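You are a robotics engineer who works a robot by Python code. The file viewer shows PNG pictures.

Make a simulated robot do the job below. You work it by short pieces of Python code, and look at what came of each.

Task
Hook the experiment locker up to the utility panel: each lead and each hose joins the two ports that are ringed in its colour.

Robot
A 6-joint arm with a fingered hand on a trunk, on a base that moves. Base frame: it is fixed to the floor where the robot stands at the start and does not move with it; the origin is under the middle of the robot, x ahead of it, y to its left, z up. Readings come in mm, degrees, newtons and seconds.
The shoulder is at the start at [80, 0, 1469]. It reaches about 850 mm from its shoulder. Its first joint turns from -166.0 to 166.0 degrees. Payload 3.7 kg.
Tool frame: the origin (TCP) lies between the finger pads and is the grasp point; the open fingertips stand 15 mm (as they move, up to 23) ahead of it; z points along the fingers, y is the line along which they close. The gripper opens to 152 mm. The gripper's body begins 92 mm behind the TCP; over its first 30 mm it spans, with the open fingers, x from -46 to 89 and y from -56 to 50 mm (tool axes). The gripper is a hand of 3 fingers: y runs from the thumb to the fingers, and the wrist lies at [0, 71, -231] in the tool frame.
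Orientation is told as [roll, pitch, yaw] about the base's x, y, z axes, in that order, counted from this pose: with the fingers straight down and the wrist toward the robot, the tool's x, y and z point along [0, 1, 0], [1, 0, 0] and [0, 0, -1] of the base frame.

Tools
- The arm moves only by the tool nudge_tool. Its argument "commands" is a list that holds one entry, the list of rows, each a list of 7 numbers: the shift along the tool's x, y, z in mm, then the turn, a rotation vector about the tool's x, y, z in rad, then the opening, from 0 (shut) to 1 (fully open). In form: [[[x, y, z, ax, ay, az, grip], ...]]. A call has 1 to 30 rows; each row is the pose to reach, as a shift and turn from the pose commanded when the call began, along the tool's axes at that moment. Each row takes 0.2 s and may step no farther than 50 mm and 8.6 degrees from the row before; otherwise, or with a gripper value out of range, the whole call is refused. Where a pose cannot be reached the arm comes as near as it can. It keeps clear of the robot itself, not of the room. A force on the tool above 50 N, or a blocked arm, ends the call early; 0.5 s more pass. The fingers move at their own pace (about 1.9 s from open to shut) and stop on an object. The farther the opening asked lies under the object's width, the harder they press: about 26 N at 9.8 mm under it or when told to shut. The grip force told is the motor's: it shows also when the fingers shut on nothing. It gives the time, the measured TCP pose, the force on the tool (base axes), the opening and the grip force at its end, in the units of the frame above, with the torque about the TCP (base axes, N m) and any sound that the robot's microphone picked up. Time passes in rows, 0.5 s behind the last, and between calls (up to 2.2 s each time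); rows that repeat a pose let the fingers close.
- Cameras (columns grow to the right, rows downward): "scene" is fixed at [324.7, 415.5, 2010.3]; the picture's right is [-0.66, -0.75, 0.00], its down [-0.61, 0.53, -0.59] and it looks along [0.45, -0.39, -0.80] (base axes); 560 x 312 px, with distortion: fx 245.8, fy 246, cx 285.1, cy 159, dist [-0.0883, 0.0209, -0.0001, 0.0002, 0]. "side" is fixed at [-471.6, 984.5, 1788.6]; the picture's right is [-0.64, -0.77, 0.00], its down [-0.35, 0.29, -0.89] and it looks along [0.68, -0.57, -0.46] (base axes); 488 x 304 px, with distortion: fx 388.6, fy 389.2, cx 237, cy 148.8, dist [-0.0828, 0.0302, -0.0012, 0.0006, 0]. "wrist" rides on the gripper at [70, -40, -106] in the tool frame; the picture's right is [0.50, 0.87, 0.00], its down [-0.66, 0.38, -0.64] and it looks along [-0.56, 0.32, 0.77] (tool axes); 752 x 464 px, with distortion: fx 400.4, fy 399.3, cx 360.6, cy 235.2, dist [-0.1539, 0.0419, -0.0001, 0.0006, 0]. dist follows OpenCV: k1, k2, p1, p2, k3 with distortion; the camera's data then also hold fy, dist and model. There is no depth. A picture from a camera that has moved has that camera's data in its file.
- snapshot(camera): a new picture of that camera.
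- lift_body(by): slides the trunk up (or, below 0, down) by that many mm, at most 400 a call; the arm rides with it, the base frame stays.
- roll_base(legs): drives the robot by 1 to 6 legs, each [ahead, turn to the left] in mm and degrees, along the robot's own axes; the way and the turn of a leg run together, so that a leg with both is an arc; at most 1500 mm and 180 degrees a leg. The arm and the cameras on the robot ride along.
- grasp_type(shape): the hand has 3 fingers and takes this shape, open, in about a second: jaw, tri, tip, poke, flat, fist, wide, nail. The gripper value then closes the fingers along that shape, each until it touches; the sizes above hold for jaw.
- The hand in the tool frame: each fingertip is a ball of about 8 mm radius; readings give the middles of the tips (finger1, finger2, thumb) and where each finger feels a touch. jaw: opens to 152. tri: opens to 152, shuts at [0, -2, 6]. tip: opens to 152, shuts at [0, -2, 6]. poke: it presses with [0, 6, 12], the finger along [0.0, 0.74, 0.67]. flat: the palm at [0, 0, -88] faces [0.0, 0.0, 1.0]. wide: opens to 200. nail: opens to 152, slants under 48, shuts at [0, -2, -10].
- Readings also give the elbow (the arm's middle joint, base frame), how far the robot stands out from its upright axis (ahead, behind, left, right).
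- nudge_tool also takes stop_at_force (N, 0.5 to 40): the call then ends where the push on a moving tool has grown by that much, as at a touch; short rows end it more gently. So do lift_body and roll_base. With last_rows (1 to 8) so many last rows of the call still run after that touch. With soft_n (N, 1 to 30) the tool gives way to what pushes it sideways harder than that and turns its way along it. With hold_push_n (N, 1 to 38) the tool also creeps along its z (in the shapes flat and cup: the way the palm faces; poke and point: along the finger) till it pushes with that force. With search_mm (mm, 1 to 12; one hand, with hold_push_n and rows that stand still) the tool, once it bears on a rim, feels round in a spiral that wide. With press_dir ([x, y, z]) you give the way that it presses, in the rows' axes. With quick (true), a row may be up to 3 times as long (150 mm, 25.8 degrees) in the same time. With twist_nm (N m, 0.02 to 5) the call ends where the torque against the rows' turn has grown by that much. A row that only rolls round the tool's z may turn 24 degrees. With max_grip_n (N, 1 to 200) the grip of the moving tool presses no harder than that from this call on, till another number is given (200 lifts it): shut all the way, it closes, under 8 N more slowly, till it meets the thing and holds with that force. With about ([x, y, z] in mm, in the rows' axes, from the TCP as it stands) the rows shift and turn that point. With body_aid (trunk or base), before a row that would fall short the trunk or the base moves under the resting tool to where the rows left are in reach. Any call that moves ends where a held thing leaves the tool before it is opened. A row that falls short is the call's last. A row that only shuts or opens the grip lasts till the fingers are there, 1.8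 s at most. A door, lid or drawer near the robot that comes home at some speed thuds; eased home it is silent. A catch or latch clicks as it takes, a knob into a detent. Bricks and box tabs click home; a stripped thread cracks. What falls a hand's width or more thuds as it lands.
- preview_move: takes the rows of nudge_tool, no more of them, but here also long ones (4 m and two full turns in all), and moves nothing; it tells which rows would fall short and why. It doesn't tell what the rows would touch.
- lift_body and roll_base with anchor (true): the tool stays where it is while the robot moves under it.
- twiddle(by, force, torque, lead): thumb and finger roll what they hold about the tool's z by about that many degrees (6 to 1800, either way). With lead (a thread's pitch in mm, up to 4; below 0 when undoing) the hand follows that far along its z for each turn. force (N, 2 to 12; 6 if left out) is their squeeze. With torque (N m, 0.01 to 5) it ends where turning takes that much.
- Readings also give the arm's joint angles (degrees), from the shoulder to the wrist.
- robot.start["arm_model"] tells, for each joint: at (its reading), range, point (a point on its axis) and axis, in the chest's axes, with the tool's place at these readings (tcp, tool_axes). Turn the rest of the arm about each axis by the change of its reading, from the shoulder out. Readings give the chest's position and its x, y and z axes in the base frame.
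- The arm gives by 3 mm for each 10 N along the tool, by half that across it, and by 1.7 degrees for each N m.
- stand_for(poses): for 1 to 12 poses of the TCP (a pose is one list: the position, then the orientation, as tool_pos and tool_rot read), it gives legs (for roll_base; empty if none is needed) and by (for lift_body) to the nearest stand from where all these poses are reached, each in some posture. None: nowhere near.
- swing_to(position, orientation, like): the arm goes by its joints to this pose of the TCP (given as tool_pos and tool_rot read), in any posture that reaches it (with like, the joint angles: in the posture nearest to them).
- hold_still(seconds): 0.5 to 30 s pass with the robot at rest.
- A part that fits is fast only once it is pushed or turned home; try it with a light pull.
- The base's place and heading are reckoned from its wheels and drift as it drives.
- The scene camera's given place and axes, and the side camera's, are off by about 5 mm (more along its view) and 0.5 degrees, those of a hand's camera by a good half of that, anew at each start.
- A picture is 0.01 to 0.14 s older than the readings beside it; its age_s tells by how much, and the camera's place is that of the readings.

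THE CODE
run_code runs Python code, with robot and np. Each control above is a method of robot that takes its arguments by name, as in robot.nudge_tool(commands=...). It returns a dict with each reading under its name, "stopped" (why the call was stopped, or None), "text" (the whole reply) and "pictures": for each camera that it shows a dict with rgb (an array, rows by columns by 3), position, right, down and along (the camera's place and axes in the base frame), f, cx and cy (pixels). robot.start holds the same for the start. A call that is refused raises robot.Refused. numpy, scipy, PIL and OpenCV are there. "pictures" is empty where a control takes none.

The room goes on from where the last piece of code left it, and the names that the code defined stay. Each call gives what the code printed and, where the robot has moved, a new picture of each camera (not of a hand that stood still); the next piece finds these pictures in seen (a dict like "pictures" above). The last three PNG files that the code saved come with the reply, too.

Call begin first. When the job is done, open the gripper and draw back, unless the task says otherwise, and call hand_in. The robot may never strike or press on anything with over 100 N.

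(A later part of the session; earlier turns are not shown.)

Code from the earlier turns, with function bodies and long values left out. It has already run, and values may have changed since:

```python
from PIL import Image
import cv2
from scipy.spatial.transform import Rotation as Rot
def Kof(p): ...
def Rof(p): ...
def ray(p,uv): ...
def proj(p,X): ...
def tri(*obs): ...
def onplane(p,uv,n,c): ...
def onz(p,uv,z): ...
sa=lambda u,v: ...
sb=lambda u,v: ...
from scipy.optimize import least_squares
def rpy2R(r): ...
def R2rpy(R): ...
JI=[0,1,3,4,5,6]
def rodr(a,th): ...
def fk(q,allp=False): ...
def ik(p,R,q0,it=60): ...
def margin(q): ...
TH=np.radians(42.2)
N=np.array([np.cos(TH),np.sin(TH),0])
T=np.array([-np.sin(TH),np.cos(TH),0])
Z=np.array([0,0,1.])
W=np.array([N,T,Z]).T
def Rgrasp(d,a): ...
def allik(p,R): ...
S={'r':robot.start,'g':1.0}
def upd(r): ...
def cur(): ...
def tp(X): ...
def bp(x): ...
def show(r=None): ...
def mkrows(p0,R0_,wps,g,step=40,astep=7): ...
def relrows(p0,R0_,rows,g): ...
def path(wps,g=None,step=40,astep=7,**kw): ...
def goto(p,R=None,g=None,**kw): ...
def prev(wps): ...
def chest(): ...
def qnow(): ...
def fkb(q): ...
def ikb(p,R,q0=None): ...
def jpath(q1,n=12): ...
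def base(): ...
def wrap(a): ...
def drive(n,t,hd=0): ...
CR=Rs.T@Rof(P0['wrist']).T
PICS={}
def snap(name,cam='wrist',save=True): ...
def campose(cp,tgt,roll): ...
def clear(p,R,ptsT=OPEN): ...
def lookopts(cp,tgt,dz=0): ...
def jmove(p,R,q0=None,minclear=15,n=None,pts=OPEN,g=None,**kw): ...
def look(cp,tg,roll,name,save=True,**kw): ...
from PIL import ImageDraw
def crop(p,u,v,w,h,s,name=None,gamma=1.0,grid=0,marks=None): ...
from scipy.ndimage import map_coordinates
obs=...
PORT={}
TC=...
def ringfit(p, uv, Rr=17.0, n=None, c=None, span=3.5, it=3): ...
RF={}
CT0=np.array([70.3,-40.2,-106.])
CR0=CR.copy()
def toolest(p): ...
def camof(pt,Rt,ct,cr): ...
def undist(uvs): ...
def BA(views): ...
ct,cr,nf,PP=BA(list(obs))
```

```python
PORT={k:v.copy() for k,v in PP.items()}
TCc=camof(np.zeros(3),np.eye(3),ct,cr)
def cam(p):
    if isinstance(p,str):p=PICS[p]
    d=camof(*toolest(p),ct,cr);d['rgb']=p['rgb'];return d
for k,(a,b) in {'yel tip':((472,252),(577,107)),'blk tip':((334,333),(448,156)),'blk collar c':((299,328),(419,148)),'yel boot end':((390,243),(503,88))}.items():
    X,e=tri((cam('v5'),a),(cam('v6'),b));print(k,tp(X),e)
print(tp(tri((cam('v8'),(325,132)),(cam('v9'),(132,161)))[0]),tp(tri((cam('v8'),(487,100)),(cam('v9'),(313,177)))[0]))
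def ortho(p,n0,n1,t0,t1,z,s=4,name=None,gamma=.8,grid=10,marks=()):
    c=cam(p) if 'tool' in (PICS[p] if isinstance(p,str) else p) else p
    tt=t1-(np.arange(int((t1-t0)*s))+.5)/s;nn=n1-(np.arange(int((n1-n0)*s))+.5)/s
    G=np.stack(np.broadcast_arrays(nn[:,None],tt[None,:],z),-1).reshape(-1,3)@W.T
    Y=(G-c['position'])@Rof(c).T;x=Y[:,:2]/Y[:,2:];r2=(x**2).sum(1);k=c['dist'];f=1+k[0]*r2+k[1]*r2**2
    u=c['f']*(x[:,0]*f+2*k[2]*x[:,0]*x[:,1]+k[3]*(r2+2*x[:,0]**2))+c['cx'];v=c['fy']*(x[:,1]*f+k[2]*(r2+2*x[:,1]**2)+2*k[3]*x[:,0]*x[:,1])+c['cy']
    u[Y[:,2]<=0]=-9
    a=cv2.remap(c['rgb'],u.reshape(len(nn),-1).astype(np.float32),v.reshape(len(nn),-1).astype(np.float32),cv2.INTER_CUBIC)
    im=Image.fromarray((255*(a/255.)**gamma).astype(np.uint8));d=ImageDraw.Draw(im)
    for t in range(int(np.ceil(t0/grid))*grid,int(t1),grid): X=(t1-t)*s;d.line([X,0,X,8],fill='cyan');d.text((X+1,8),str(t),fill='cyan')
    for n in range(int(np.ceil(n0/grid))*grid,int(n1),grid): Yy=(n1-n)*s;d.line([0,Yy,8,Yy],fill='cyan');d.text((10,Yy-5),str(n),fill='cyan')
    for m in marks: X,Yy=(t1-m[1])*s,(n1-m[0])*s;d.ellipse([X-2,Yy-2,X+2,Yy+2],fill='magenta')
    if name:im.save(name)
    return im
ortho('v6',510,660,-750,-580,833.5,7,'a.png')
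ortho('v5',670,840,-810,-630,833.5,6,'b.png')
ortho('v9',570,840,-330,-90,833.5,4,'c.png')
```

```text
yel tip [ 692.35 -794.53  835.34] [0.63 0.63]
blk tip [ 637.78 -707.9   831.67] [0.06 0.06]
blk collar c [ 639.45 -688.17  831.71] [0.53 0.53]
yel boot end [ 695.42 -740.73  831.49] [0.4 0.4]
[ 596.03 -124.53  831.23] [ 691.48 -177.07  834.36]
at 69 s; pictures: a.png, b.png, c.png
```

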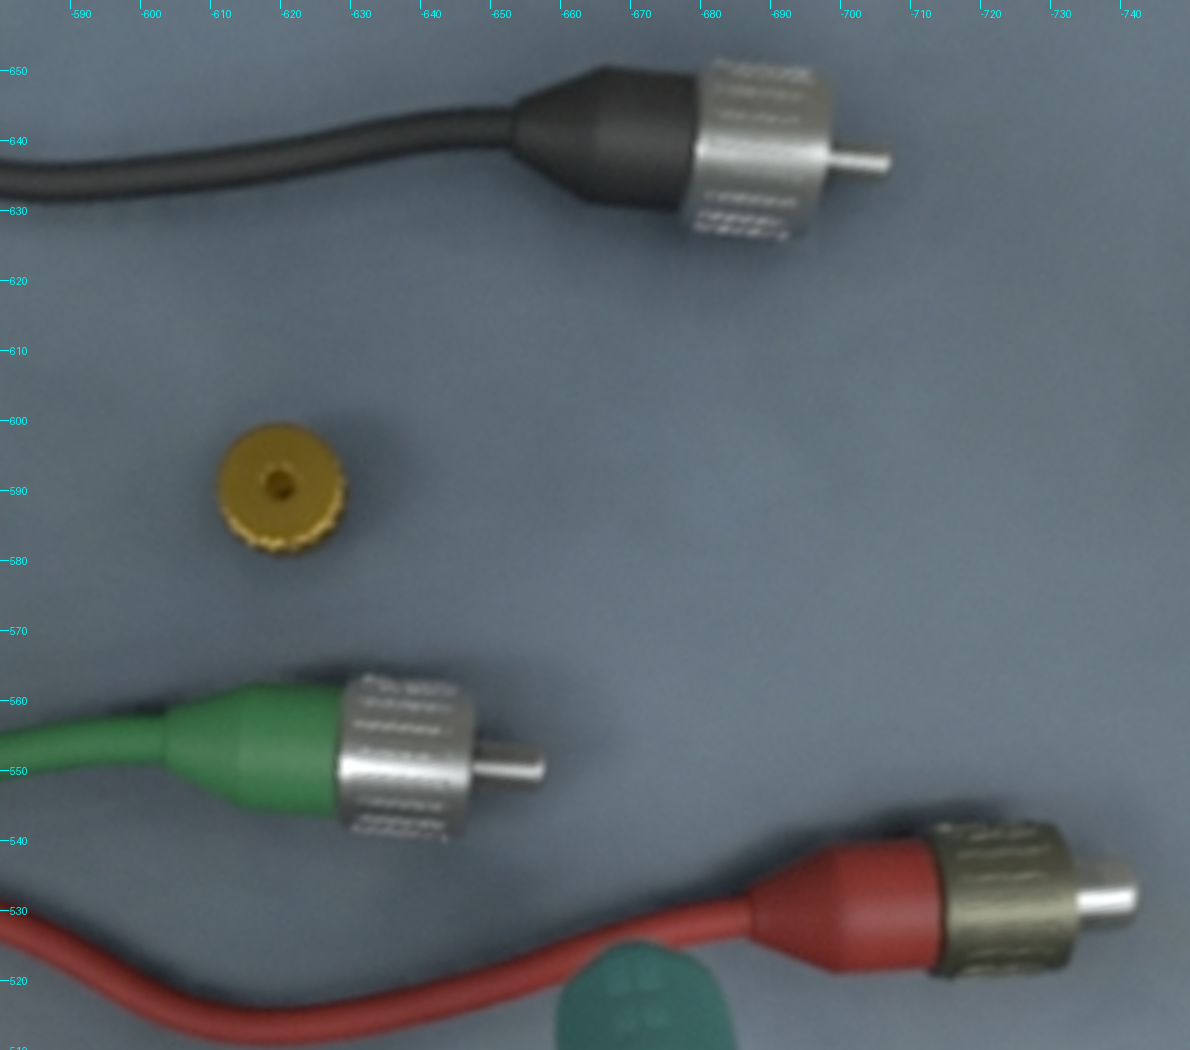

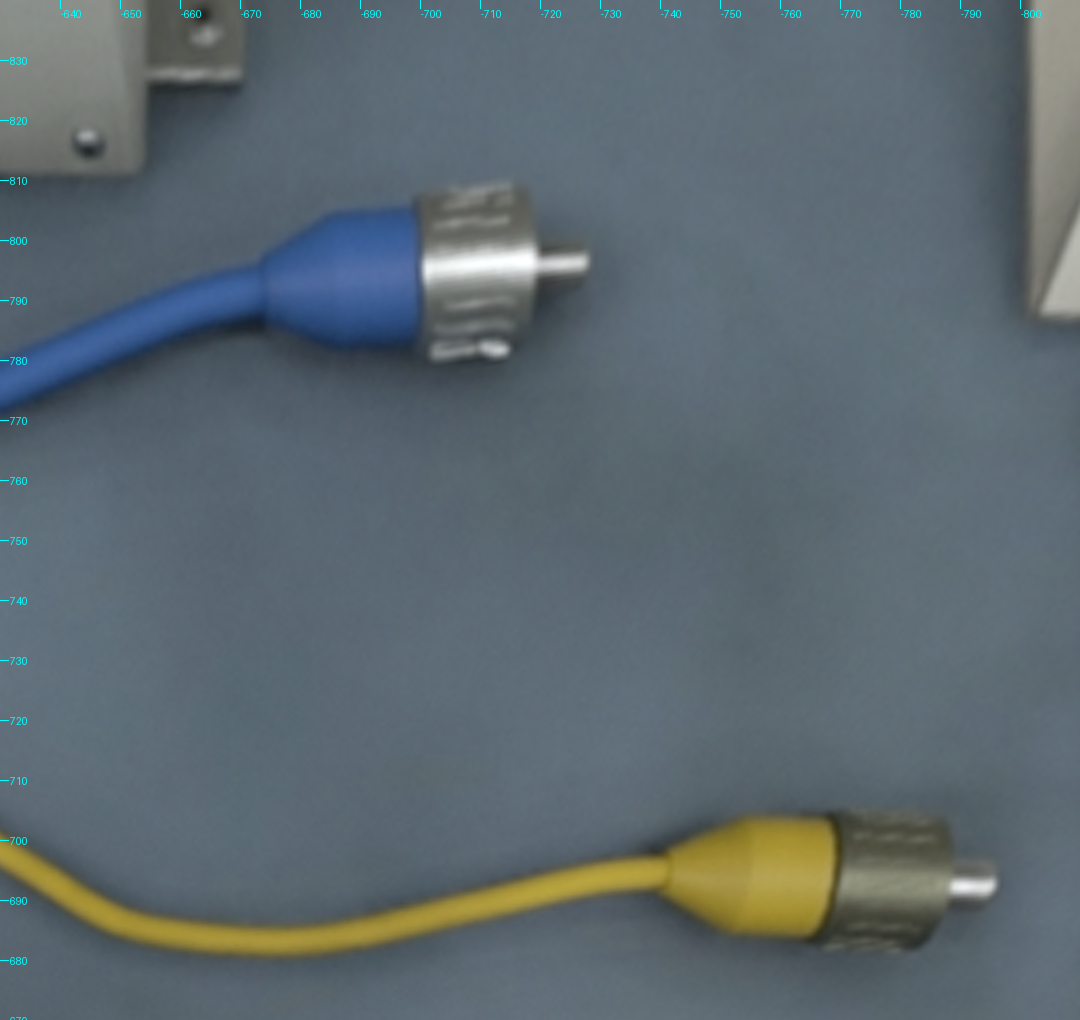

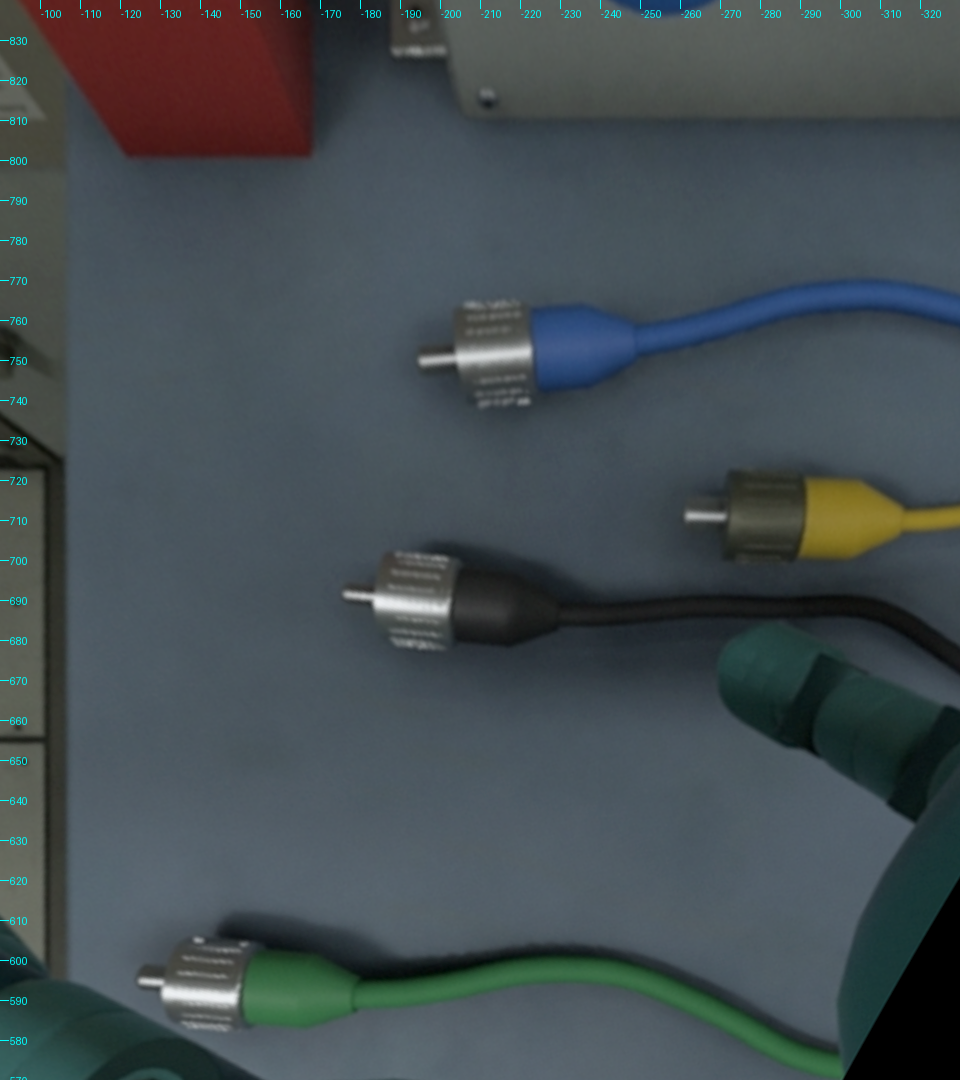

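```python
ZT=821.5
FA={'f1':30,'f2':150,'th':270}
def g2r(g): return 8+76*g
def r2g(r): return (r-8)/76
def handsph(r):
    f=(r-17)/67;out=[]
    chain=np.array([[35,-85,13],[49.5+21*f,-39-9*f,12],[33+51*f,-4-7*f,9.5],[r,6,8]])
    for a in FA.values():
        u=np.array([np.cos(np.radians(a)),np.sin(np.radians(a)),0])
        for i in range(3):
            for s in ((0,.33,.66) if i<2 else (0,.5,1)):
                c=chain[i]*(1-s)+chain[i+1]*s;out.append([*(u*c[0]+[0,0,c[1]]),c[2]])
    for a in range(0,360,45):
        for z in (-104,-130): out.append([38*np.cos(np.radians(a)),38*np.sin(np.radians(a)),z,12])
    out+=[[70,-40,-108,21],[76,-44,-125,21],[0,8,-155,42],[0,26,-177,42],[0,50,-205,42],[0,71,-231,48]]
    return np.array(out)
BOXES={'table':([478,-1300,780],[995,-104,ZT]),'util':([818,-400,820],[995,-203,1025]),'locker':([819,-653,820],[995,-450,1025]),
'locks':([800,-170,820],[995,-104,885]),'board':([788,-1150,820],[995,-798,1150]),'pcbs':([480,-900,820],[780,-808,850]),'nut':([582,-629,820],[600,-611,836])}
EXTRA=[]
def clr(p,R,r,q=None,detail=False,skip=()):
    H=handsph(r);X=tp(p+H[:,:3]@R.T);rad=H[:,3]
    if q is not None:
        c,Rc=chest();_,_,ps_,_=fk(q,True);el=tp(c+Rc@ps_[2]);wr=tp(p+R@[0,71,-231])
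        X=np.vstack([X,[el+(wr-el)*s for s in (0,.25,.5,.75)]]);rad=np.r_[rad,62,55,48,45]
    o={}
    for k,(lo,hi) in BOXES.items():
        if k in skip:continue
        d=np.linalg.norm(np.maximum(np.maximum(np.array(lo)-X,X-np.array(hi)),0),axis=1)-rad;o[k]=(round(d.min(),1),int(d.argmin()))
    for k,c,rr in EXTRA:
        if k in skip:continue
        d=np.linalg.norm(X-c,axis=1)-rad-rr
        if k not in o or d.min()<o[k][0]:o[k]=(round(d.min(),1),int(d.argmin()))
    if detail: return {k:(float(v[0]),v[1]) for k,v in o.items() if v[0]<40}
    return min(v[0] for v in o.values())
def unit(v): v=np.array(v,float);return v/np.linalg.norm(v)
def hdir(deg): return np.cos(np.radians(deg))*N+np.sin(np.radians(deg))*T
def Rtilt(yaw,tau,top):
    # hand points forward (yaw) and down, tau from vertical; 'top' = tool angle (deg) that is uppermost/foremost
    d=hdir(yaw);t=np.radians(tau);z=np.sin(t)*d-np.cos(t)*Z;u=np.cos(t)*d+np.sin(t)*Z;v=np.cross(z,u)
    a=np.radians(top);x=np.cos(a)*u-np.sin(a)*v;return np.array([x,np.cross(z,x),z]).T
def check(p,R,r,dz=0):
    sols=[]
    c,Rc=chest()
    sols=allik(Rc.T@(p-c-dz*Z),Rc.T@R)
    print(tp(p),clr(p,R,r,detail=True),[(np.round(q[JI]).astype(int).tolist(),round(margin(q))) for q in sols])
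R=Rtilt(3,25,90);pc=bp([794,-697,ZT+11]);p=pc-R@[0,-6,6]+Z*4
for dz in (0,-80,60): check(p,R,33,dz)
R2=Rtilt(48,25,90);p2=bp([745,-680,ZT+11])-R2@[0,-6,6]+Z*4
for dz in (0,-80,60): check(p2,R2,33,dz)
for yaw in (-45,-20,0):
  R3=Rtilt(yaw,60,30);p3=bp([745,-680,ZT+14])
  for dz in (0,-100,-200): check(p3,R3,30,dz)
for tau in (60,75,90):
  R3=Rtilt(0,tau,30);p3=PORT['Lb']-30*N
  for dz in (0,-100,-200): check(p3,R3,20,dz)
print(S['r']['chest position'])
```

```text
[ 796.9  -696.85  844.47] {'table': (-4.4, 26), 'locker': (-2.3, 6)} []
[ 796.9  -696.85  844.47] {'table': (-4.4, 26), 'locker': (-2.3, 6)} []
[ 796.9  -696.85  844.47] {'table': (-4.4, 26), 'locker': (-2.3, 6)} []
[ 746.94 -677.84  844.47] {'table': (-4.4, 26), 'locker': (39.2, 15)} []
[ 746.94 -677.84  844.47] {'table': (-4.4, 26), 'locker': (39.2, 15)} []
[ 746.94 -677.84  844.47] {'table': (-4.4, 26), 'locker': (39.2, 15)} []
[ 745.  -680.   835.5] {'table': (-9.5, 15)} [([25, 26, 46, -141, 32, -143], 23), ([25, 26, 46, 39, -32, 37], 44)]
[ 745.  -680.   835.5] {'table': (-9.5, 15)} [([25, 21, 77, 24, -54, 56], 61), ([25, 21, 77, -156, 54, -124], 1)]
[ 745.  -680.   835.5] {'table': (-9.5, 15)} [([25, 24, 94, 20, -73, 65], 42)]
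[ 745.  -680.   835.5] {'table': (-9.5, 15), 'nut': (29.4, 38)} [([35, 33, 32, 56, -53, -3], 30)]
[ 745.  -680.   835.5] {'table': (-9.5, 15), 'nut': (29.4, 38)} [([35, 25, 70, 44, -73, 22], 42)]
[ 745.  -680.   835.5] {'table': (-9.5, 15), 'nut': (29.4, 38)} [([35, 27, 88, 42, -88, 36], 27)]
[ 745.  -680.   835.5] {'table': (-9.5, 15)} []
[ 745.  -680.   835.5] {'table': (-9.5, 15)} [([41, 36, 51, 49, -86, -2], 29)]
[ 745.  -680.   835.5] {'table': (-9.5, 15)} [([41, 36, 73, 50, -100, 14], 15)]
[ 789.94 -599.71  871.8 ] {'table': (27.7, 15), 'locker': (5.6, 6)} [([30, 43, 21, 55, -64, -13], 19)]
[ 789.94 -599.71  871.8 ] {'table': (27.7, 15), 'locker': (5.6, 6)} [([30, 33, 64, 47, -85, 13], 30)]
[ 789.94 -599.71  871.8 ] {'table': (27.7, 15), 'locker': (5.6, 6)} [([30, 36, 80, 48, -98, 27], 17)]
[ 789.94 -599.71  871.8 ] {'table': (24.1, 12), 'locker': (10.1, 8)} []
[ 789.94 -599.71  871.8 ] {'table': (24.1, 12), 'locker': (10.1, 8)} [([32, 28, 62, 58, -74, -5], 41)]
[ 789.94 -599.71  871.8 ] {'table': (24.1, 12), 'locker': (10.1, 8)} [([32, 29, 82, 55, -86, 13], 29)]
[ 789.94 -599.71  871.8 ] {'table': (1.6, 37), 'locker': (15.1, 8), 'nut': (8.5, 46)} []
[ 789.94 -599.71  871.8 ] {'table': (1.6, 37), 'locker': (15.1, 8), 'nut': (8.5, 46)} [([33, 28, 48, 76, -65, -31], 46)]
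[ 789.94 -599.71  871.8 ] {'table': (1.6, 37), 'locker': (15.1, 8), 'nut': (8.5, 46)} [([33, 24, 76, 67, -73, -6], 42)]
[369.9, -243.8, 1393.5]
at 69 s; pictures: none, as the robot has not moved
```

```python
def best(p,R,n,t,hd=0,zs=(1480,1400,1320,1240)):
    h=TH+np.radians(hd);Rc=Rot.from_euler('z',h).as_matrix();o=[]
    for z in zs:
        c=bp([n,t,z]);bm=(-1,None)
        for s in ([0,20,0,70,0,-80,0],[0,20,0,70,60,-70,40],[0,20,0,70,-60,-70,-40],[0,20,0,70,0,-50,130],[0,20,0,70,0,-50,-130]):
            q,e=ik(Rc.T@(p-c),Rc.T@R,s,30)
            if e<0.5 and margin(q)>bm[0]:bm=(margin(q),q)
        o.append(round(bm[0]))
    return o
cases={'blueR vert':(bp([797,-697,845]),Rtilt(3,25,90)),'blueR put':(bp([747,-678,845]),Rtilt(48,25,90)),'blueR tilt':(bp([745,-680,845]),Rtilt(-42,60,30)),
'blueL vert':(bp([752,-228,842]),Rtilt(3,15,90)),'blueL put':(bp([740,-228,842]),Rtilt(-50,15,90)),'blueL tilt':(bp([740,-228,845]),Rtilt(40,60,30)),
'ins Lb':(PORT['Lb']-30*N,Rtilt(0,68,30)),'ins Ub':(PORT['Ub']-30*N,Rtilt(0,68,30)),'ins Ur':(PORT['Ur']-30*N,Rtilt(0,75,30)),
'yelR':(bp([694,-765,845]),Rtilt(-93,60,30)),'redR':(bp([530,-710,845]),Rtilt(-87,60,30)),'grnR':(bp([552,-625,845]),Rtilt(-95,60,30)),
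'grnL f1':(bp([593,-155,845]),Rtilt(87,60,30)),'grnL th':(bp([593,-155,845]),Rtilt(87,55,270)),'redL f1':(bp([505,-235,845]),Rtilt(87,60,30)),'redL th':(bp([505,-235,845]),Rtilt(87,55,270)),'yelL f1':(bp([711,-295,845]),Rtilt(90,60,30)),'blkL f1':(bp([690,-205,845]),Rtilt(87,60,30)),'blkL th':(bp([690,-205,845]),Rtilt(87,55,270))}
st=[(111,-431),(200,-430),(200,-580),(260,-500),(200,-300)]
print(st)
for k,(p,R) in cases.items(): print(k.ljust(12),[best(p,R,*s) for s in st])
```

```text
[(111, -431), (200, -430), (200, -580), (260, -500), (200, -300)]
blueR vert   [[-1, -1, -1, -1], [-1, -1, 17, -1], [-1, 19, -1, -1], [-1, 13, -1, -1], [-1, -1, -1, -1]]
blueR put    [[-1, -1, -1, -1], [-1, -1, 16, 1], [20, 18, 1, -1], [38, 17, 1, -1], [-1, -1, -1, -1]]
blueR tilt   [[-1, 46, 62, 47], [38, 68, 54, 39], [55, 63, 44, 30], [64, 56, 38, 23], [-1, 44, 50, 37]]
blueL vert   [[-1, -1, -1, -1], [-1, -1, -1, -1], [-1, -1, -1, -1], [-1, 12, -1, -1], [-1, 5, -1, -1]]
blueL put    [[-1, -1, -1, 12], [-1, 27, 9, -1], [-1, -1, -1, 21], [-1, 26, 10, -1], [-1, 13, -1, -1]]
blueL tilt   [[-1, 19, 31, 19], [20, 38, 25, 14], [-1, 50, 43, 31], [46, 46, 34, 22], [-1, 23, 11, 0]]
ins Lb       [[-1, -1, 40, 29], [-1, 40, 29, 19], [45, 55, 43, 31], [51, 40, 29, 19], [-1, -1, 26, 15]]
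ins Ub       [[-1, 48, 67, 53], [43, 71, 52, 37], [-1, 51, 70, 55], [50, 67, 48, 33], [50, 64, 47, 33]]
ins Ur       [[32, 66, 61, 49], [65, 58, 42, 29], [32, 66, 61, 49], [68, 55, 39, 26], [69, 53, 36, 24]]
yelR         [[-1, -1, 42, 52], [-1, 41, 54, 47], [6, 18, 32, 36], [10, 36, 48, 34], [-1, -1, 57, 58]]
redR         [[31, 52, 44, 29], [54, 50, 31, 16], [-1, 12, 25, 13], [19, 39, 22, 5], [54, 64, 45, 30]]
grnR         [[-1, 20, 33, 34], [2, 21, 34, 19], [5, -1, 9, 14], [-1, 2, 15, 12], [38, 57, 40, 25]]
grnL f1      [[-1, -1, 3, -1], [-1, 11, -1, -1], [-1, 32, 16, 5], [35, 18, 6, -1], [-1, -1, -1, -1]]
grnL th      [[-1, -1, 34, 35], [-1, 33, 36, 37], [-1, 33, 60, 57], [-1, 49, 53, 39], [-1, 11, 12, 14]]
redL f1      [[12, 2, -1, -1], [15, -1, -1, -1], [34, 19, 7, -1], [25, 11, -1, -1], [7, -1, -1, -1]]
redL th      [[-1, 20, 21, 23], [17, 17, 19, 20], [12, 52, 53, 34], [32, 38, 40, 23], [-1, -1, -1, -1]]
yelL f1      [[-1, -1, -1, -1], [-1, -1, -1, -1], [-1, -1, 10, -1], [-1, 10, -1, -1], [-1, -1, -1, -1]]
blkL f1      [[-1, -1, -1, 3], [-1, -1, -1, -1], [-1, -1, 17, 2], [-1, 16, 1, -1], [-1, -1, -1, -1]]
blkL th      [[-1, -1, -1, 27], [-1, -1, 26, 28], [-1, -1, 46, 48], [-1, 35, 38, 40], [-1, -1, 9, 10]]
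at 69 s; pictures: none, as the robot has not moved
```

```python
# make table frame exact to the panel faces, with an origin that can be re-registered
PT_={k:v.copy() for k,v in PORT.items()}
O=np.zeros(3)
def tp(X): return (np.asarray(X)-O)@W
def tv(X): return np.asarray(X)@W
def bp(x): return W@np.asarray(x,float)+O
PTAB={k:tp(v) for k,v in PORT.items()};FACE=np.radians(0.25)
def port(k): return bp(PTAB[k])
def nface(): return np.cos(FACE)*N+np.sin(FACE)*T
def show(r=None):
    r=r or S['r']
    print('t',r['time_s'],'tcp',tp(r['tool_pos']),'F',tv(r['contact_force']),'Tq',tv(r['ft_torque']),'w',r['gripper_width'],'gf',r['grip_force'],'q',np.round(np.array(r['joint angles'])[JI]),'stop',r['stopped'])
    known=('time_s','tool_pos','tool_rot','contact_force','ft_torque','gripper_width','grip_force','shape','fingertips','joint angles','elbow','trunk travel','robot x','stands out','chest','joints allow')
    for l in r['text'].split('\n'):
        if not l.startswith(known): print('   |',l)
def jmove(p,R,q0=None,minclear=15,g=None,skip=(),dry=False,**kw):
    q,e=ikb(p,R,q0);assert e<1.5,('ik',e,q)
    n=max(2,int(np.abs(q-qnow()).max()/5)+1);qs=[qnow()+(q-qnow())*i/n for i in range(1,n+1)]
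    w=[fkb(x) for x in qs];w[-1]=(p,R);rr=[g2r(S['g'])]+([g2r(g)] if g is not None else [])
    c=min(clr(*x,r_,qq,skip=skip) for x,qq in zip(w,qs) for r_ in rr)
    if dry: return c,q
    assert c>=minclear,('clear',c,[clr(*x,max(rr),qq,True,skip) for x,qq in zip(w,qs)])
    return path(w,g,**kw)
def look(cp,tg,roll,name,save=True,**kw):
    p,R=campose(bp(cp),bp(tg),roll);jmove(p,R,**kw);show();return snap(name,save=save)
p,R=cur();goto(p+60*Z-60*N);
qf=np.array([0,-8,0,125,45,-85,20.]);p,R=fkb(qf);print(tp(p));jmove(p,R,qf,minclear=40);show()
drive(245,-520)
```

```text
[ 598.33 -292.24 1028.33]
t 72.6 tcp [ 599.27 -293.52 1029.6 ] F [0.48 0.38 0.  ] Tq [ 0.04 -0.02  0.01] w 152.1 gf 0.0 q [  0.  -8. 124.  45. -84.  19.] stop None
[[0, -34.39982483445962], [160.3367595891468, 0], [0, 33.499824834459616]]
base [ 242.18 -519.4     0.  ] -1.2000000000000028 [528.0, 268.0, 304.0, 304.0]
t 77.4 tcp [ 737.79 -403.06 1028.9 ] F [ 0.76  0.39 -0.7 ] Tq [-0.01  0.02  0.04] w 152.1 gf 0.0 q [  0.  -8. 124.  45. -84.  19.] stop None
at 77 s; pictures: scene, wrist, side
```

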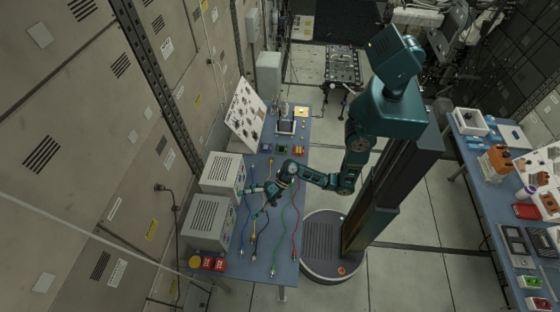

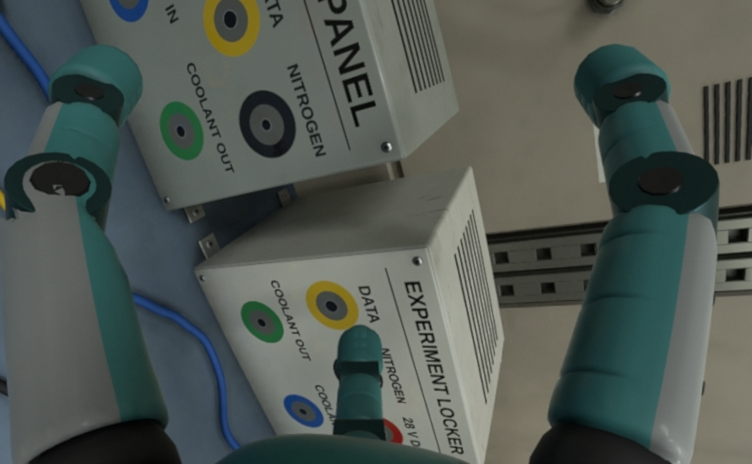

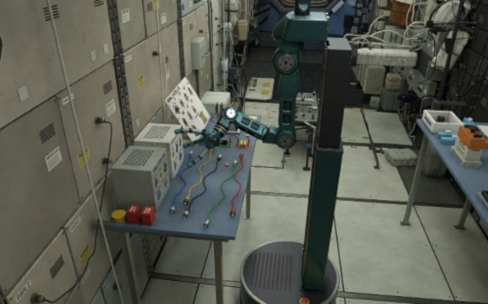

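```python
RR=19.88
def rings(name,keys=None,minn=30,verbose=False):
    c=cam(name);n=nface();out={}
    for k in (keys or PTAB):
        X=port(k);Y=Rof(c)@(X-c['position'])
        if Y[2]<30 or np.abs(Y[:2]/Y[2]).max()>1.3:continue
        uv=proj(c,X)[0]
        if not(-20<uv[0]<772 and -20<uv[1]<484):continue
        with np.errstate(all='ignore'):
            import warnings
            with warnings.catch_warnings():
                warnings.simplefilter('ignore')
                f=ringfit(c,uv,Rr=20,n=n,c=n@X,span=4.5,it=2)
                if f: f=ringfit(c,f['uv'],Rr=f['r'],n=n,c=n@X,span=2.2,it=2)
        if f and f['n']>=minn and f['rms']<0.2 and abs(f['r']-RR)<1.0:
            out[k]=f
            if verbose:print(name,k,f['n'],round(f['r'],2),round(f['rms'],2),tp(f['C'])-PTAB[k])
    return out
def pnp(name,rf=None,prior=(4,0.5)):
    # correction (shift, small turn) of the camera pose so that the rings fit
    rf=rf or rings(name);c=cam(name);n=nface();E={k:undist(f['edge'][::2]) for k,f in rf.items()};Rc0=Rof(c).T
    def res(x):
        Rc=Rot.from_rotvec(np.radians(W@x[3:])).as_matrix()@Rc0;o=c['position']+W@x[:3];out=[x[:3]/prior[0],x[3:]/prior[1]]
        for k,e in E.items():
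            D=e@Rc.T;P=port(k);X=o+D*((n@(P-o))/(D@n))[:,None];out.append((np.linalg.norm(X-P,axis=1)-RR)/0.2)
        return np.concatenate(out)
    s=least_squares(res,np.zeros(6));return s.x,s.fun[6:].std()*.2,list(rf)
snap('w0',save=False);rings('w0',verbose=True);print(pnp('w0'))
p,R=cur();goto(p-70*N)
for i,(cp,tg,ro) in enumerate([((600,-430,1050),(819,-430,905),-60),((620,-530,1030),(819,-550,905),-50)]):
    look(cp,tg,ro,f'w{i+1}',minclear=20);rings(f'w{i+1}',verbose=True);print(pnp(f'w{i+1}'))
```

```text
w0 Lg 72 19.92 0.07 [ 0.02 -5.29 -0.59]
w0 Ly 63 19.94 0.05 [ 0.02 -5.28 -0.55]
(array([-0.1 ,  3.98,  0.72,  0.02,  0.1 ,  0.3 ]), np.float64(0.044137798768913626), ['Lg', 'Ly'])
t 80.9 tcp [ 712.5  -425.89  979.4 ] F [ 0.26 -0.91 -0.2 ] Tq [-0.01  0.01  0.03] w 152.1 gf 0.1 q [ 18.  -7. 101.  73. -95.  -5.] stop None
numpy/_core/_methods.py:222: RuntimeWarning: Degrees of freedom <= 0 for slice
  ret = _var(a, axis=axis, dtype=dtype, out=out, ddof=ddof,
numpy/_core/_methods.py:180: RuntimeWarning: invalid value encountered in divide
  arrmean = um.true_divide(arrmean, div, out=arrmean,
numpy/_core/_methods.py:214: RuntimeWarning: invalid value encountered in scalar divide
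  ret = ret.dtype.type(ret / rcount)
(array([0., 0., 0., 0., 0., 0.]), np.float64(nan), [])
t 82.2 tcp [ 739.48 -534.73  964.2 ] F [ 0.65 -0.18 -0.9 ] Tq [-0.01 -0.01  0.  ] w 152.1 gf 0.0 q [ 35.  -0.  85.  80. -99. -14.] stop None
w2 Lg 72 19.9 0.06 [ 0.02 -5.33 -0.1 ]
w2 Lk 72 19.96 0.05 [ 0.02 -5.18 -0.24]
w2 Ly 72 19.88 0.04 [ 0.02 -5.28 -0.17]
(array([ 0.03,  3.62,  0.17,  0.1 , -0.  ,  0.41]), np.float64(0.046104721287704806), ['Lg', 'Lk', 'Ly'])
at 82 s; pictures: scene, wrist, side, w1.png, w2.png
```

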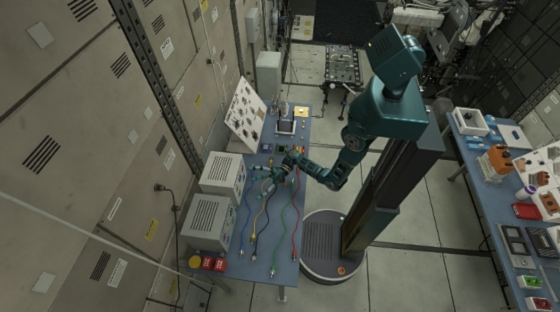

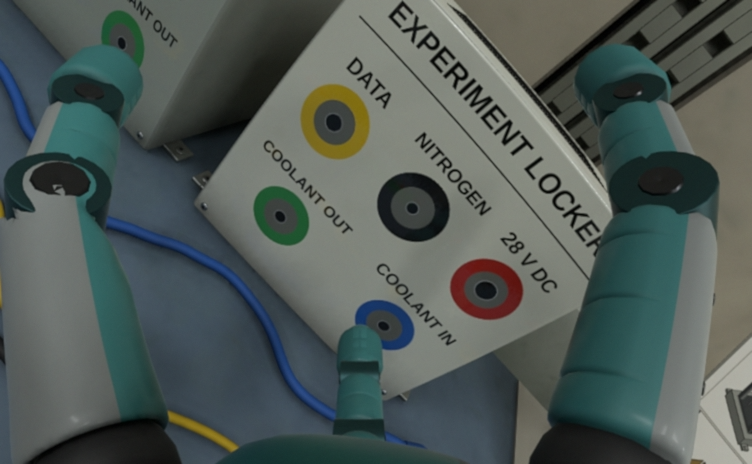

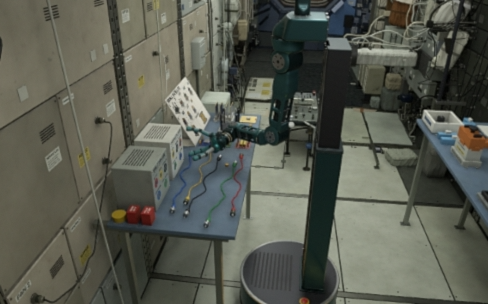

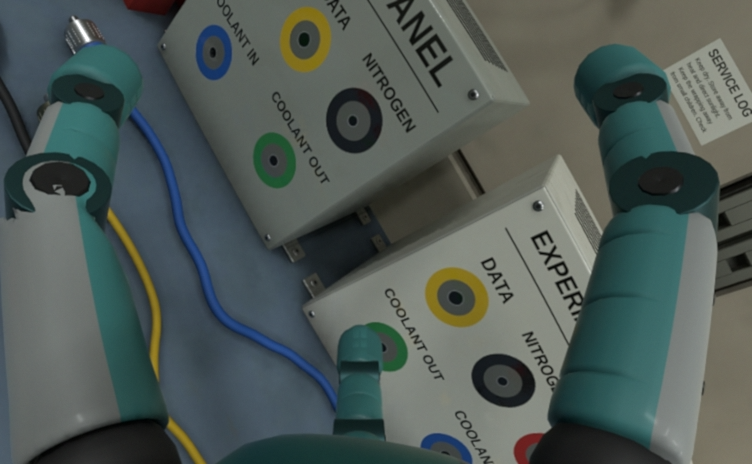

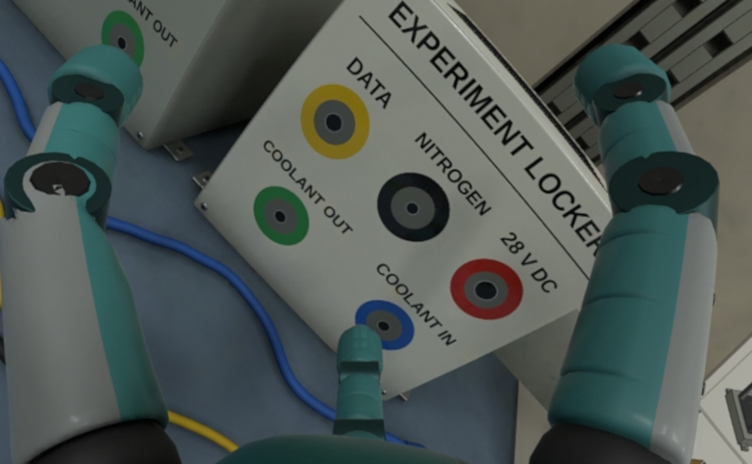

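```python
O=O-5.3*T
def register(names,apply=True):
    global O,W,N,T,TH
    data=[(cam(nm),{k:undist(f['edge'][::3]) for k,f in rings(nm).items()}) for nm in names]
    print([list(d[1]) for d in data])
    piv=bp([819,-420,0])
    def res(x):
        Rz=Rot.from_euler('z',x[2],degrees=True).as_matrix();n=Rz@nface();out=[]
        for i,(c,E) in enumerate(data):
            d=x[3+6*i:9+6*i];out+=[d[:3]/0.7,d[3:]/0.1]
            Rc=Rot.from_rotvec(np.radians(d[3:])).as_matrix()@Rof(c).T;o=c['position']+d[:3]
            for k,e in E.items():
                P=piv+Rz@(port(k)-piv)+x[0]*N+x[1]*T;D=e@Rc.T;X=o+D*((n@(P-o))/(D@n))[:,None];out.append((np.linalg.norm(X-P,axis=1)-RR)/0.2)
        return np.concatenate(out)
    s=least_squares(res,np.zeros(3+6*len(data)));x=s.x;print('dn,dt,dyaw',x[:3],x[3:].reshape(-1,6))
    if apply:
        Rz=Rot.from_euler('z',x[2],degrees=True).as_matrix()
        O=piv+Rz@(O-piv)+x[0]*N+x[1]*T;W=Rz@W;N=W[:,0].copy();T=W[:,1].copy();TH+=np.radians(x[2])
register(['w0','w1','w2'])
for nm in ['w0','w1','w2']: rings(nm,verbose=True)
R=Rtilt(3,27,90);p=bp([794,-701,ZT+11])-R@[0,-6,6]+Z*8.5
check(p,R,32)
```

```text
[['Lb', 'Lg', 'Ly', 'Ug', 'Uk', 'Uy'], ['Lb', 'Lg', 'Lk', 'Ly', 'Ub', 'Ug', 'Uk', 'Uy'], ['Lb', 'Lg', 'Lk', 'Lr', 'Ly', 'Ug']]
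dn,dt,dyaw [ 0.47 -0.28 -0.42] [[ 0.05 -0.2   0.61 -0.05  0.    0.02]
 [-0.24  1.12  0.54 -0.18  0.04 -0.05]
 [ 0.19 -0.92  0.26  0.09  0.07  0.06]]
w0 Lb 72 19.82 0.05 [-0.    0.45 -0.43]
w0 Lg 72 19.86 0.05 [-0.    0.42 -0.41]
w0 Ly 63 19.89 0.03 [-0.    0.35 -0.5 ]
w0 Ug 72 19.85 0.04 [-0.    0.21 -0.21]
w0 Uk 72 19.88 0.04 [-0.    0.28 -0.31]
w0 Uy 47 19.85 0.03 [-0.    0.16 -0.25]
w1 Lb 37 19.95 0.07 [ 0.   -0.38 -0.24]
w1 Lg 45 19.95 0.09 [ 0.   -0.43 -0.21]
w1 Lk 72 19.91 0.06 [ 0.   -0.72 -0.29]
w1 Ly 72 19.92 0.04 [ 0.   -0.7  -0.21]
w1 Ub 72 19.84 0.08 [ 0.   -0.27  0.14]
w1 Ug 72 19.87 0.05 [ 0.   -0.38  0.07]
w1 Uk 72 19.91 0.04 [ 0.   -0.48  0.02]
w1 Uy 72 19.91 0.03 [ 0.   -0.35  0.13]
w2 Lb 57 19.89 0.06 [-0.    0.51  0.22]
w2 Lg 72 19.89 0.04 [-0.    0.24  0.03]
w2 Lk 72 19.9 0.04 [-0.    0.48 -0.01]
w2 Lr 72 19.93 0.03 [-0.    0.59  0.11]
w2 Ly 72 19.89 0.03 [-0.    0.3  -0.15]
w2 Ug 47 19.83 0.06 [ 0.   -0.35 -0.11]
[ 796.62 -700.86  849.07] {'table': (-0.3, 26), 'locker': (1.6, 6), 'board': (38.6, 12)} [([22, 31, 60, -6, -103, -27], 12)]
at 82 s; pictures: none, as the robot has not moved
```

```python
for top in (30,270):
  for tau in (15,20,25):
    R=Rtilt(3,tau,top);u=np.array([np.cos(np.radians(top)),np.sin(np.radians(top)),0])
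    p=bp([794,-699,ZT+11])-R@(6*u+[0,0,6]);lo=min(tp(p+R@h[:3])[2]-h[3] for h in handsph(32));p=p+Z*(ZT+1-lo)
    print(top,tau);check(p,R,32)
    R2=Rot.from_euler('z',45,degrees=True).as_matrix()@R;check(p-50*N+15*T,R2,32)
```

```text
30 15
[ 786.66 -699.38  840.44] {'table': (1.0, 17), 'locker': (3.7, 43), 'board': (-5.1, 48)} [([28, 42, 36, 25, -102, 24], 13)]
[ 736.66 -684.38  840.44] {'table': (1.0, 17), 'board': (10.1, 48)} []
30 20
[ 786.32 -699.4   841.61] {'table': (1.0, 17), 'locker': (14.1, 43), 'board': (8.1, 48)} [([29, 36, 47, 27, -104, 22], 11)]
[ 736.32 -684.4   841.61] {'table': (1.0, 17), 'board': (5.1, 48)} []
30 25
[ 786.04 -699.42  842.7 ] {'table': (1.0, 17), 'locker': (24.4, 43), 'board': (24.4, 48)} [([31, 32, 54, 29, -103, 20], 12)]
[ 736.04 -684.42  842.7 ] {'table': (1.0, 17), 'board': (7.4, 48)} [([31, 37, 45, 8, -115, -26], 0)]
270 15
[ 786.66 -699.38  840.44] {'table': (1.0, 8), 'locker': (27.9, 37), 'board': (2.3, 44)} [([29, 15, 78, -144, 48, -46], 7), ([29, 15, 78, 36, -48, 134], 38)]
[ 736.66 -684.38  840.44] {'table': (1.0, 8)} [([38, 22, 67, 55, -87, 91], 28)]
270 20
[ 786.32 -699.4   841.61] {'table': (1.0, 8), 'locker': (32.5, 21), 'board': (1.6, 44)} [([30, 12, 79, -137, 45, -52], 10), ([30, 12, 79, 43, -45, 128], 44)]
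[ 736.32 -684.4   841.61] {'table': (1.0, 8)} [([40, 22, 65, 60, -87, 87], 28)]
270 25
[ 786.04 -699.42  842.7 ] {'table': (1.0, 8), 'locker': (32.8, 21), 'board': (3.6, 44)} [([31, 10, 79, -128, 42, -60], 13), ([31, 10, 79, 52, -42, 120], 52)]
[ 736.04 -684.42  842.7 ] {'table': (1.0, 8), 'board': (32.3, 44)} [([43, 22, 61, 65, -88, 83], 27)]
at 82 s; pictures: none, as the robot has not moved
```

```python
for a,b in [((327,312),(452,182)),((515,503),(633,455)),((437,33),(572,40))]: print(tp(tri(sa(*a),sb(*b))[0]))
del BOXES['board']
for i in range(7): BOXES[f'board{i}']=([790+i*22,-1150,820+i*40],[995,-800,860+i*40])
def Rgr(yaw,tau,top): return Rtilt(yaw,tau,top)
def utop(top): return np.array([np.cos(np.radians(top)),np.sin(np.radians(top)),0])
def lowest(p,R,r): return min(tp(p+R@h[:3])[2]-h[3] for h in handsph(r))
R=Rtilt(3,12,270);p=bp([794,-697,ZT+11])-R@(6*utop(270)+[0,0,6]);p=p+Z*(ZT+1-lowest(p,R,34));check(p,R,34)
PG,RG_=p,R
q0=[0,15,0,78,36,-48,134]
ph=p+70*Z-25*N
print(jmove(ph,R,np.array(q0,float),g=r2g(34),dry=True))
```

```text
[ 944.32 -778.86 1095.95]
[ 800.12 -784.27  839.6 ]
[  944.11 -1186.38  1100.67]
[ 786.89 -697.37  839.9 ] {'table': (1.0, 8), 'locker': (21.6, 37), 'board2': (24.2, 43), 'board3': (34.5, 44)} [([27, 16, 77, -148, 50, -42], 5), ([27, 16, 77, 32, -50, 138], 34)]
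(np.float64(-8.8), array([ 29.23,  13.39,   0.  ,  96.35,  28.11, -65.52, 145.75]))
at 82 s; pictures: none, as the robot has not moved
```

```python
def grip(g,n=2,**kw):
    S['g']=g;return upd(robot.nudge_tool(commands=[[[0,0,0,0,0,0,float(g)]]*n],**kw))
p,R=cur();goto(p-60*N+20*Z,g=r2g(34));grip(r2g(34));show()
pm=ph-70*N+30*Z
print(jmove(pm,RG_,np.array(q0,float),dry=True))
jmove(pm,RG_,np.array(q0,float),minclear=25);show()
goto(ph,RG_);show();print(S['r']['fingertips'])
snap('g0',save=False);ortho('g0',740,840,-760,-630,832.5,7,'a.png')
```

```text
t 84.9 tcp [ 679.76 -529.84  985.7 ] F [ 1.13 -1.14  0.3 ] Tq [-0.    0.03 -0.01] w 53.1 gf 0.1 q [  43.   -9.   98.   80. -108.  -10.] stop None
   | mean force: [0.1, 0.1, -0.03]
(np.float64(40.0), array([ 35.67,   5.45,   0.  , 114.12,  30.89, -76.95, 145.47]))
t 92.1 tcp [ 692.53 -697.75  939.4 ] F [-0.25 -0.58  0.3 ] Tq [-0.03 -0.03 -0.03] w 53.0 gf 0.0 q [ 35.   5. 113.  31. -76. 145.] stop None
t 93.0 tcp [ 760.55 -695.91  910.1 ] F [-0.06 -0.22  0.  ] Tq [-0.01 -0.04  0.01] w 53.0 gf 0.1 q [ 29.  13.  96.  29. -65. 145.] stop None
[[28.6, 16.9, 5.6], [-29.0, 17.4, 6.2], [-0.2, -33.2, 6.2]]
at 93 s; pictures: scene, wrist, side, a.png
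```

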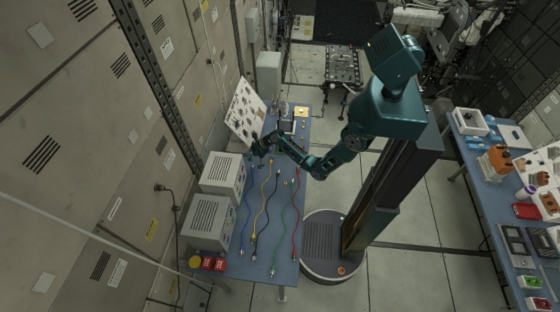

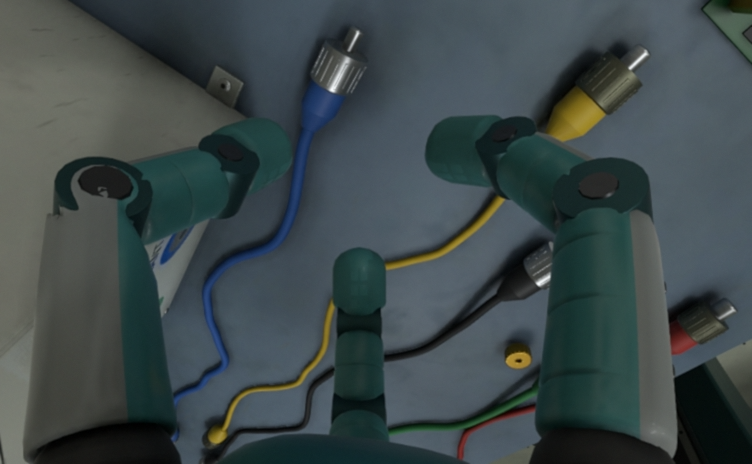

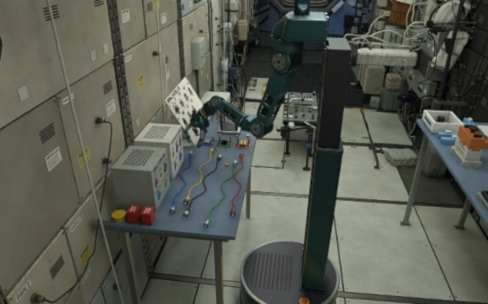

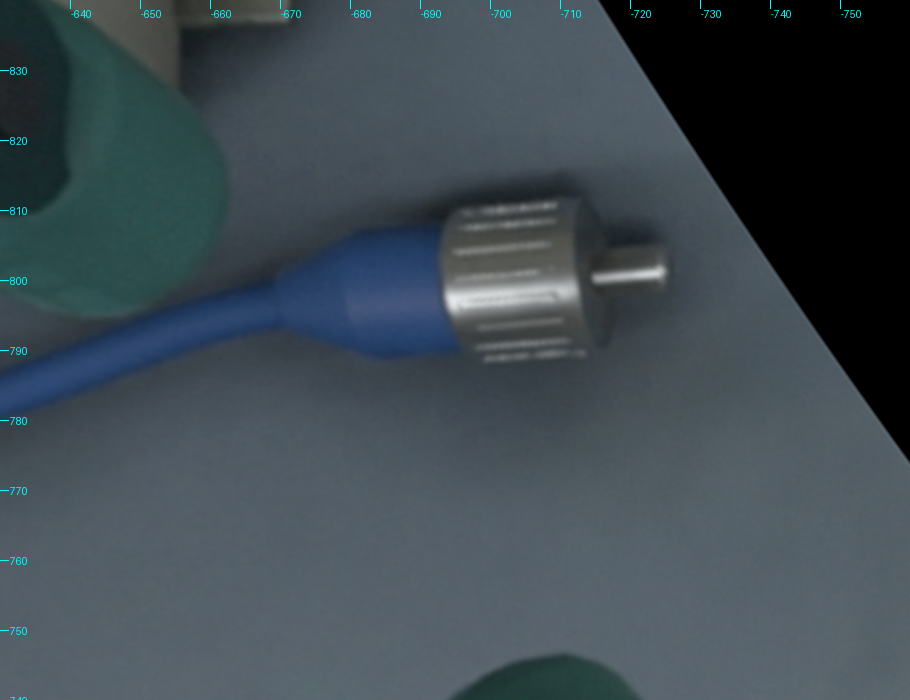

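```python
Wold=np.array([[np.cos(np.radians(42.2)),np.sin(np.radians(42.2)),0],[-np.sin(np.radians(42.2)),np.cos(np.radians(42.2)),0],[0,0,1]]).T
def camold(nm):
    c=cam(nm);M=W@Wold.T
    for k in('right','down','along'):c[k]=M@c[k]
    c['position']=M@c['position']+O;return c
for k,(a,b,c_) in {'yel tip':((472,252),(577,107),(646,51)),'nut hole':(None,(296,201),(518.5,360)),'bracket hole':((290,54),None,(225,86)),'blue tip':((372,106),None,(356,31)),'blue bootend':((296,102),None,(308,131)),'red tip':(None,(482,333),(733,305))}.items():
    ob=[(camold('v5'),a)]*(a is not None)+[(camold('v6'),b)]*(b is not None)+[(cam('g0'),c_)]
    X,e=tri(*ob);print(k,tp(X),e,[tp(onz(c,u,832.5))[:2] for c,u in ob])
print(tp(cam('g0')['position']))
ortho('g0',560,850,-830,-580,832.5,4,'a.png')
```

```text
yel tip [ 693.17 -794.85  833.91] [1.11 0.23 0.91] [array([ 693.14, -796.58]), array([ 694.32, -795.58]), array([ 693.06, -794.26])]
nut hole [ 590.97 -619.51  833.63] [0.72 0.72] [array([ 590.87, -620.  ]), array([ 590.02, -617.9 ])]
bracket hole [ 841.34 -663.87  828.46] [1.75 1.75] [array([ 835.84, -665.42]), array([ 841.21, -664.3 ])]
blue tip [ 797.4  -726.29  833.85] [1.57 1.57] [array([ 797.39, -727.81]), array([ 798.37, -724.63])]
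blue bootend [ 791.43 -672.76  836.07] [1.61 1.61] [array([ 792.79, -673.88]), array([ 792.55, -669.46])]
red tip [ 532.24 -741.53  834.  ] [1. 1.] [array([ 531.85, -743.12]), array([ 531.09, -740.52])]
[ 779.   -763.56 1023.31]
at 93 s; pictures: a.png
```

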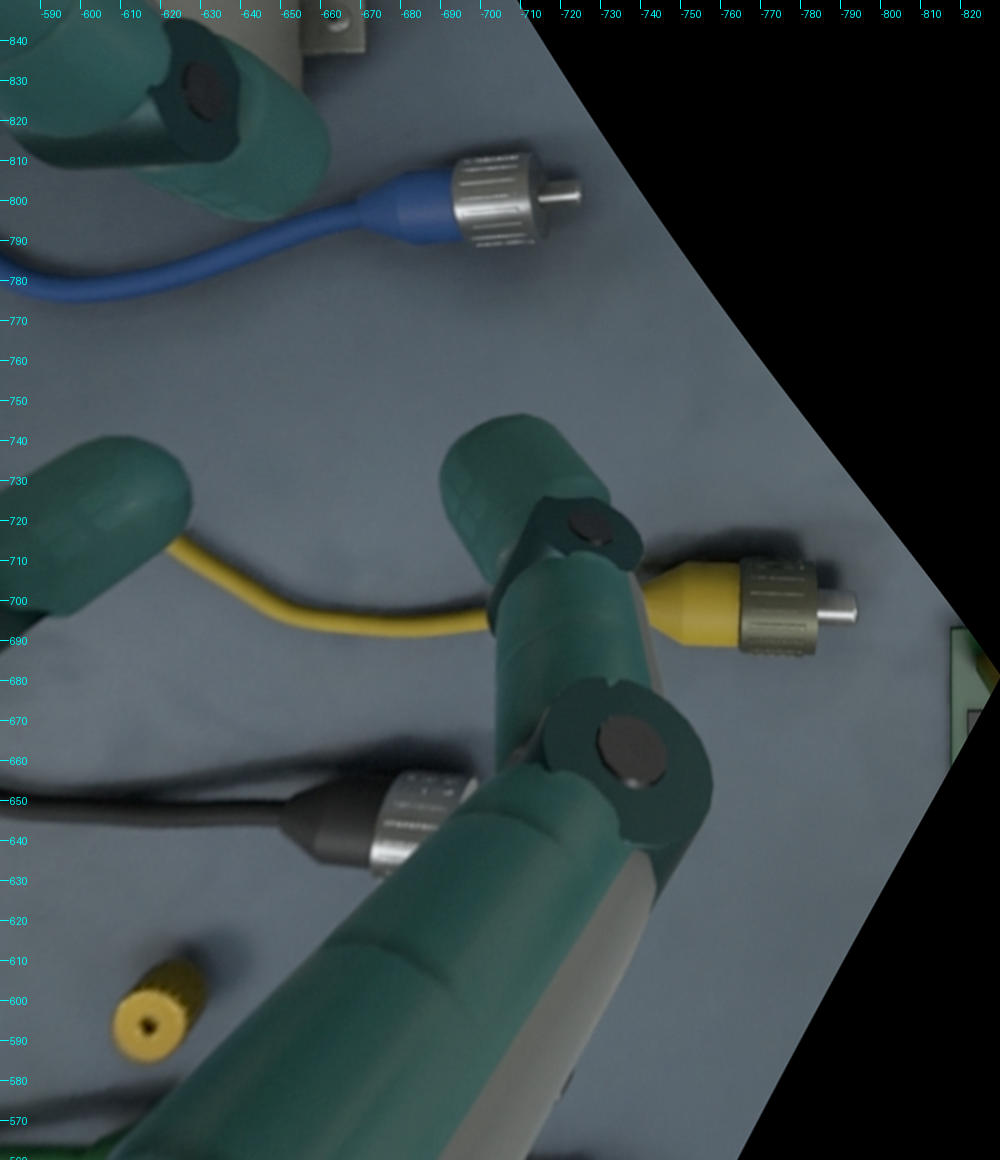

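```python
def ortho(p,n0,n1,t0,t1,z,s=4,name=None,gamma=.8,grid=10,marks=()):
    c=cam(p) if isinstance(p,str) else p
    tt=t1-(np.arange(int((t1-t0)*s))+.5)/s;nn=n1-(np.arange(int((n1-n0)*s))+.5)/s
    G=np.stack(np.broadcast_arrays(nn[:,None],tt[None,:],z),-1).reshape(-1,3)@W.T+O
    Y=(G-c['position'])@Rof(c).T;x=Y[:,:2]/Y[:,2:];r2=(x**2).sum(1);k=c['dist'];f=1+k[0]*r2+k[1]*r2**2
    u=c['f']*(x[:,0]*f+2*k[2]*x[:,0]*x[:,1]+k[3]*(r2+2*x[:,0]**2))+c['cx'];v=c['fy']*(x[:,1]*f+k[2]*(r2+2*x[:,1]**2)+2*k[3]*x[:,0]*x[:,1])+c['cy']
    u[Y[:,2]<=0]=-9
    a=cv2.remap(c['rgb'],u.reshape(len(nn),-1).astype(np.float32),v.reshape(len(nn),-1).astype(np.float32),cv2.INTER_CUBIC)
    im=Image.fromarray((255*(a/255.)**gamma).astype(np.uint8));d=ImageDraw.Draw(im)
    for t in range(int(np.ceil(t0/grid))*grid,int(t1),grid): X=(t1-t)*s;d.line([X,0,X,8],fill='cyan');d.text((X+1,8),str(t),fill='cyan')
    for n in range(int(np.ceil(n0/grid))*grid,int(n1),grid): Yy=(n1-n)*s;d.line([0,Yy,8,Yy],fill='cyan');d.text((10,Yy-5),str(n),fill='cyan')
    for m in marks: X,Yy=(t1-m[1])*s,(n1-m[0])*s;d.ellipse([X-2,Yy-2,X+2,Yy+2],fill='magenta')
    if name:im.save(name)
    return im
def tips():
    p,R=cur();return tp(p+np.array(S['r']['fingertips'])@R.T)
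R=Rtilt(6,12,270);p=bp([794.5,-696,ZT+11])-R@(6*utop(270)+[0,0,6]);p=p+Z*(ZT+1-lowest(p,R,34));print(clr(p,R,34,detail=True))
goto(p+35*Z,R);show()
goto(p+8*Z,R,stop_at_force=4);show()
goto(p-5*Z,R,step=1.5,stop_at_force=3);show();print(tips())
```

```text
{'table': (1.0, 8), 'locker': (22.0, 37), 'board2': (23.3, 43), 'board3': (31.7, 44)}
t 94.0 tcp [ 787.84 -697.49  874.6 ] F [-0.27 -0.3   0.9 ] Tq [ 0.   -0.01  0.01] w 53.0 gf 0.0 q [ 28.  17.  83.  32. -57. 138.] stop None
t 95.5 tcp [ 787.57 -696.59  848.3 ] F [ 0.57 -0.11  0.7 ] Tq [ 0.   -0.01 -0.02] w 53.0 gf 0.1 q [ 28.  17.  77.  34. -53. 134.] stop None
t 97.8 tcp [ 786.33 -698.43  842.3 ] F [ 0.02 -0.28  0.2 ] Tq [0.01 0.02 0.01] w 52.5 gf 0.0 q [ 28.  17.  75.  35. -52. 133.] stop stopped in row 9: the force on the tool changed by as much as was asked; the commanded pose now lies on the row's line, as far along as the tool got
   | stopped in row 9: the force on the tool changed by as much as was asked; the commanded pose now lies on the row's line, as far along as the tool got
[[ 774.65 -729.61  831.74]
 [ 767.55 -671.24  832.79]
 [ 819.88 -694.6   843.08]]
at 98 s; pictures: scene, wrist, side
```

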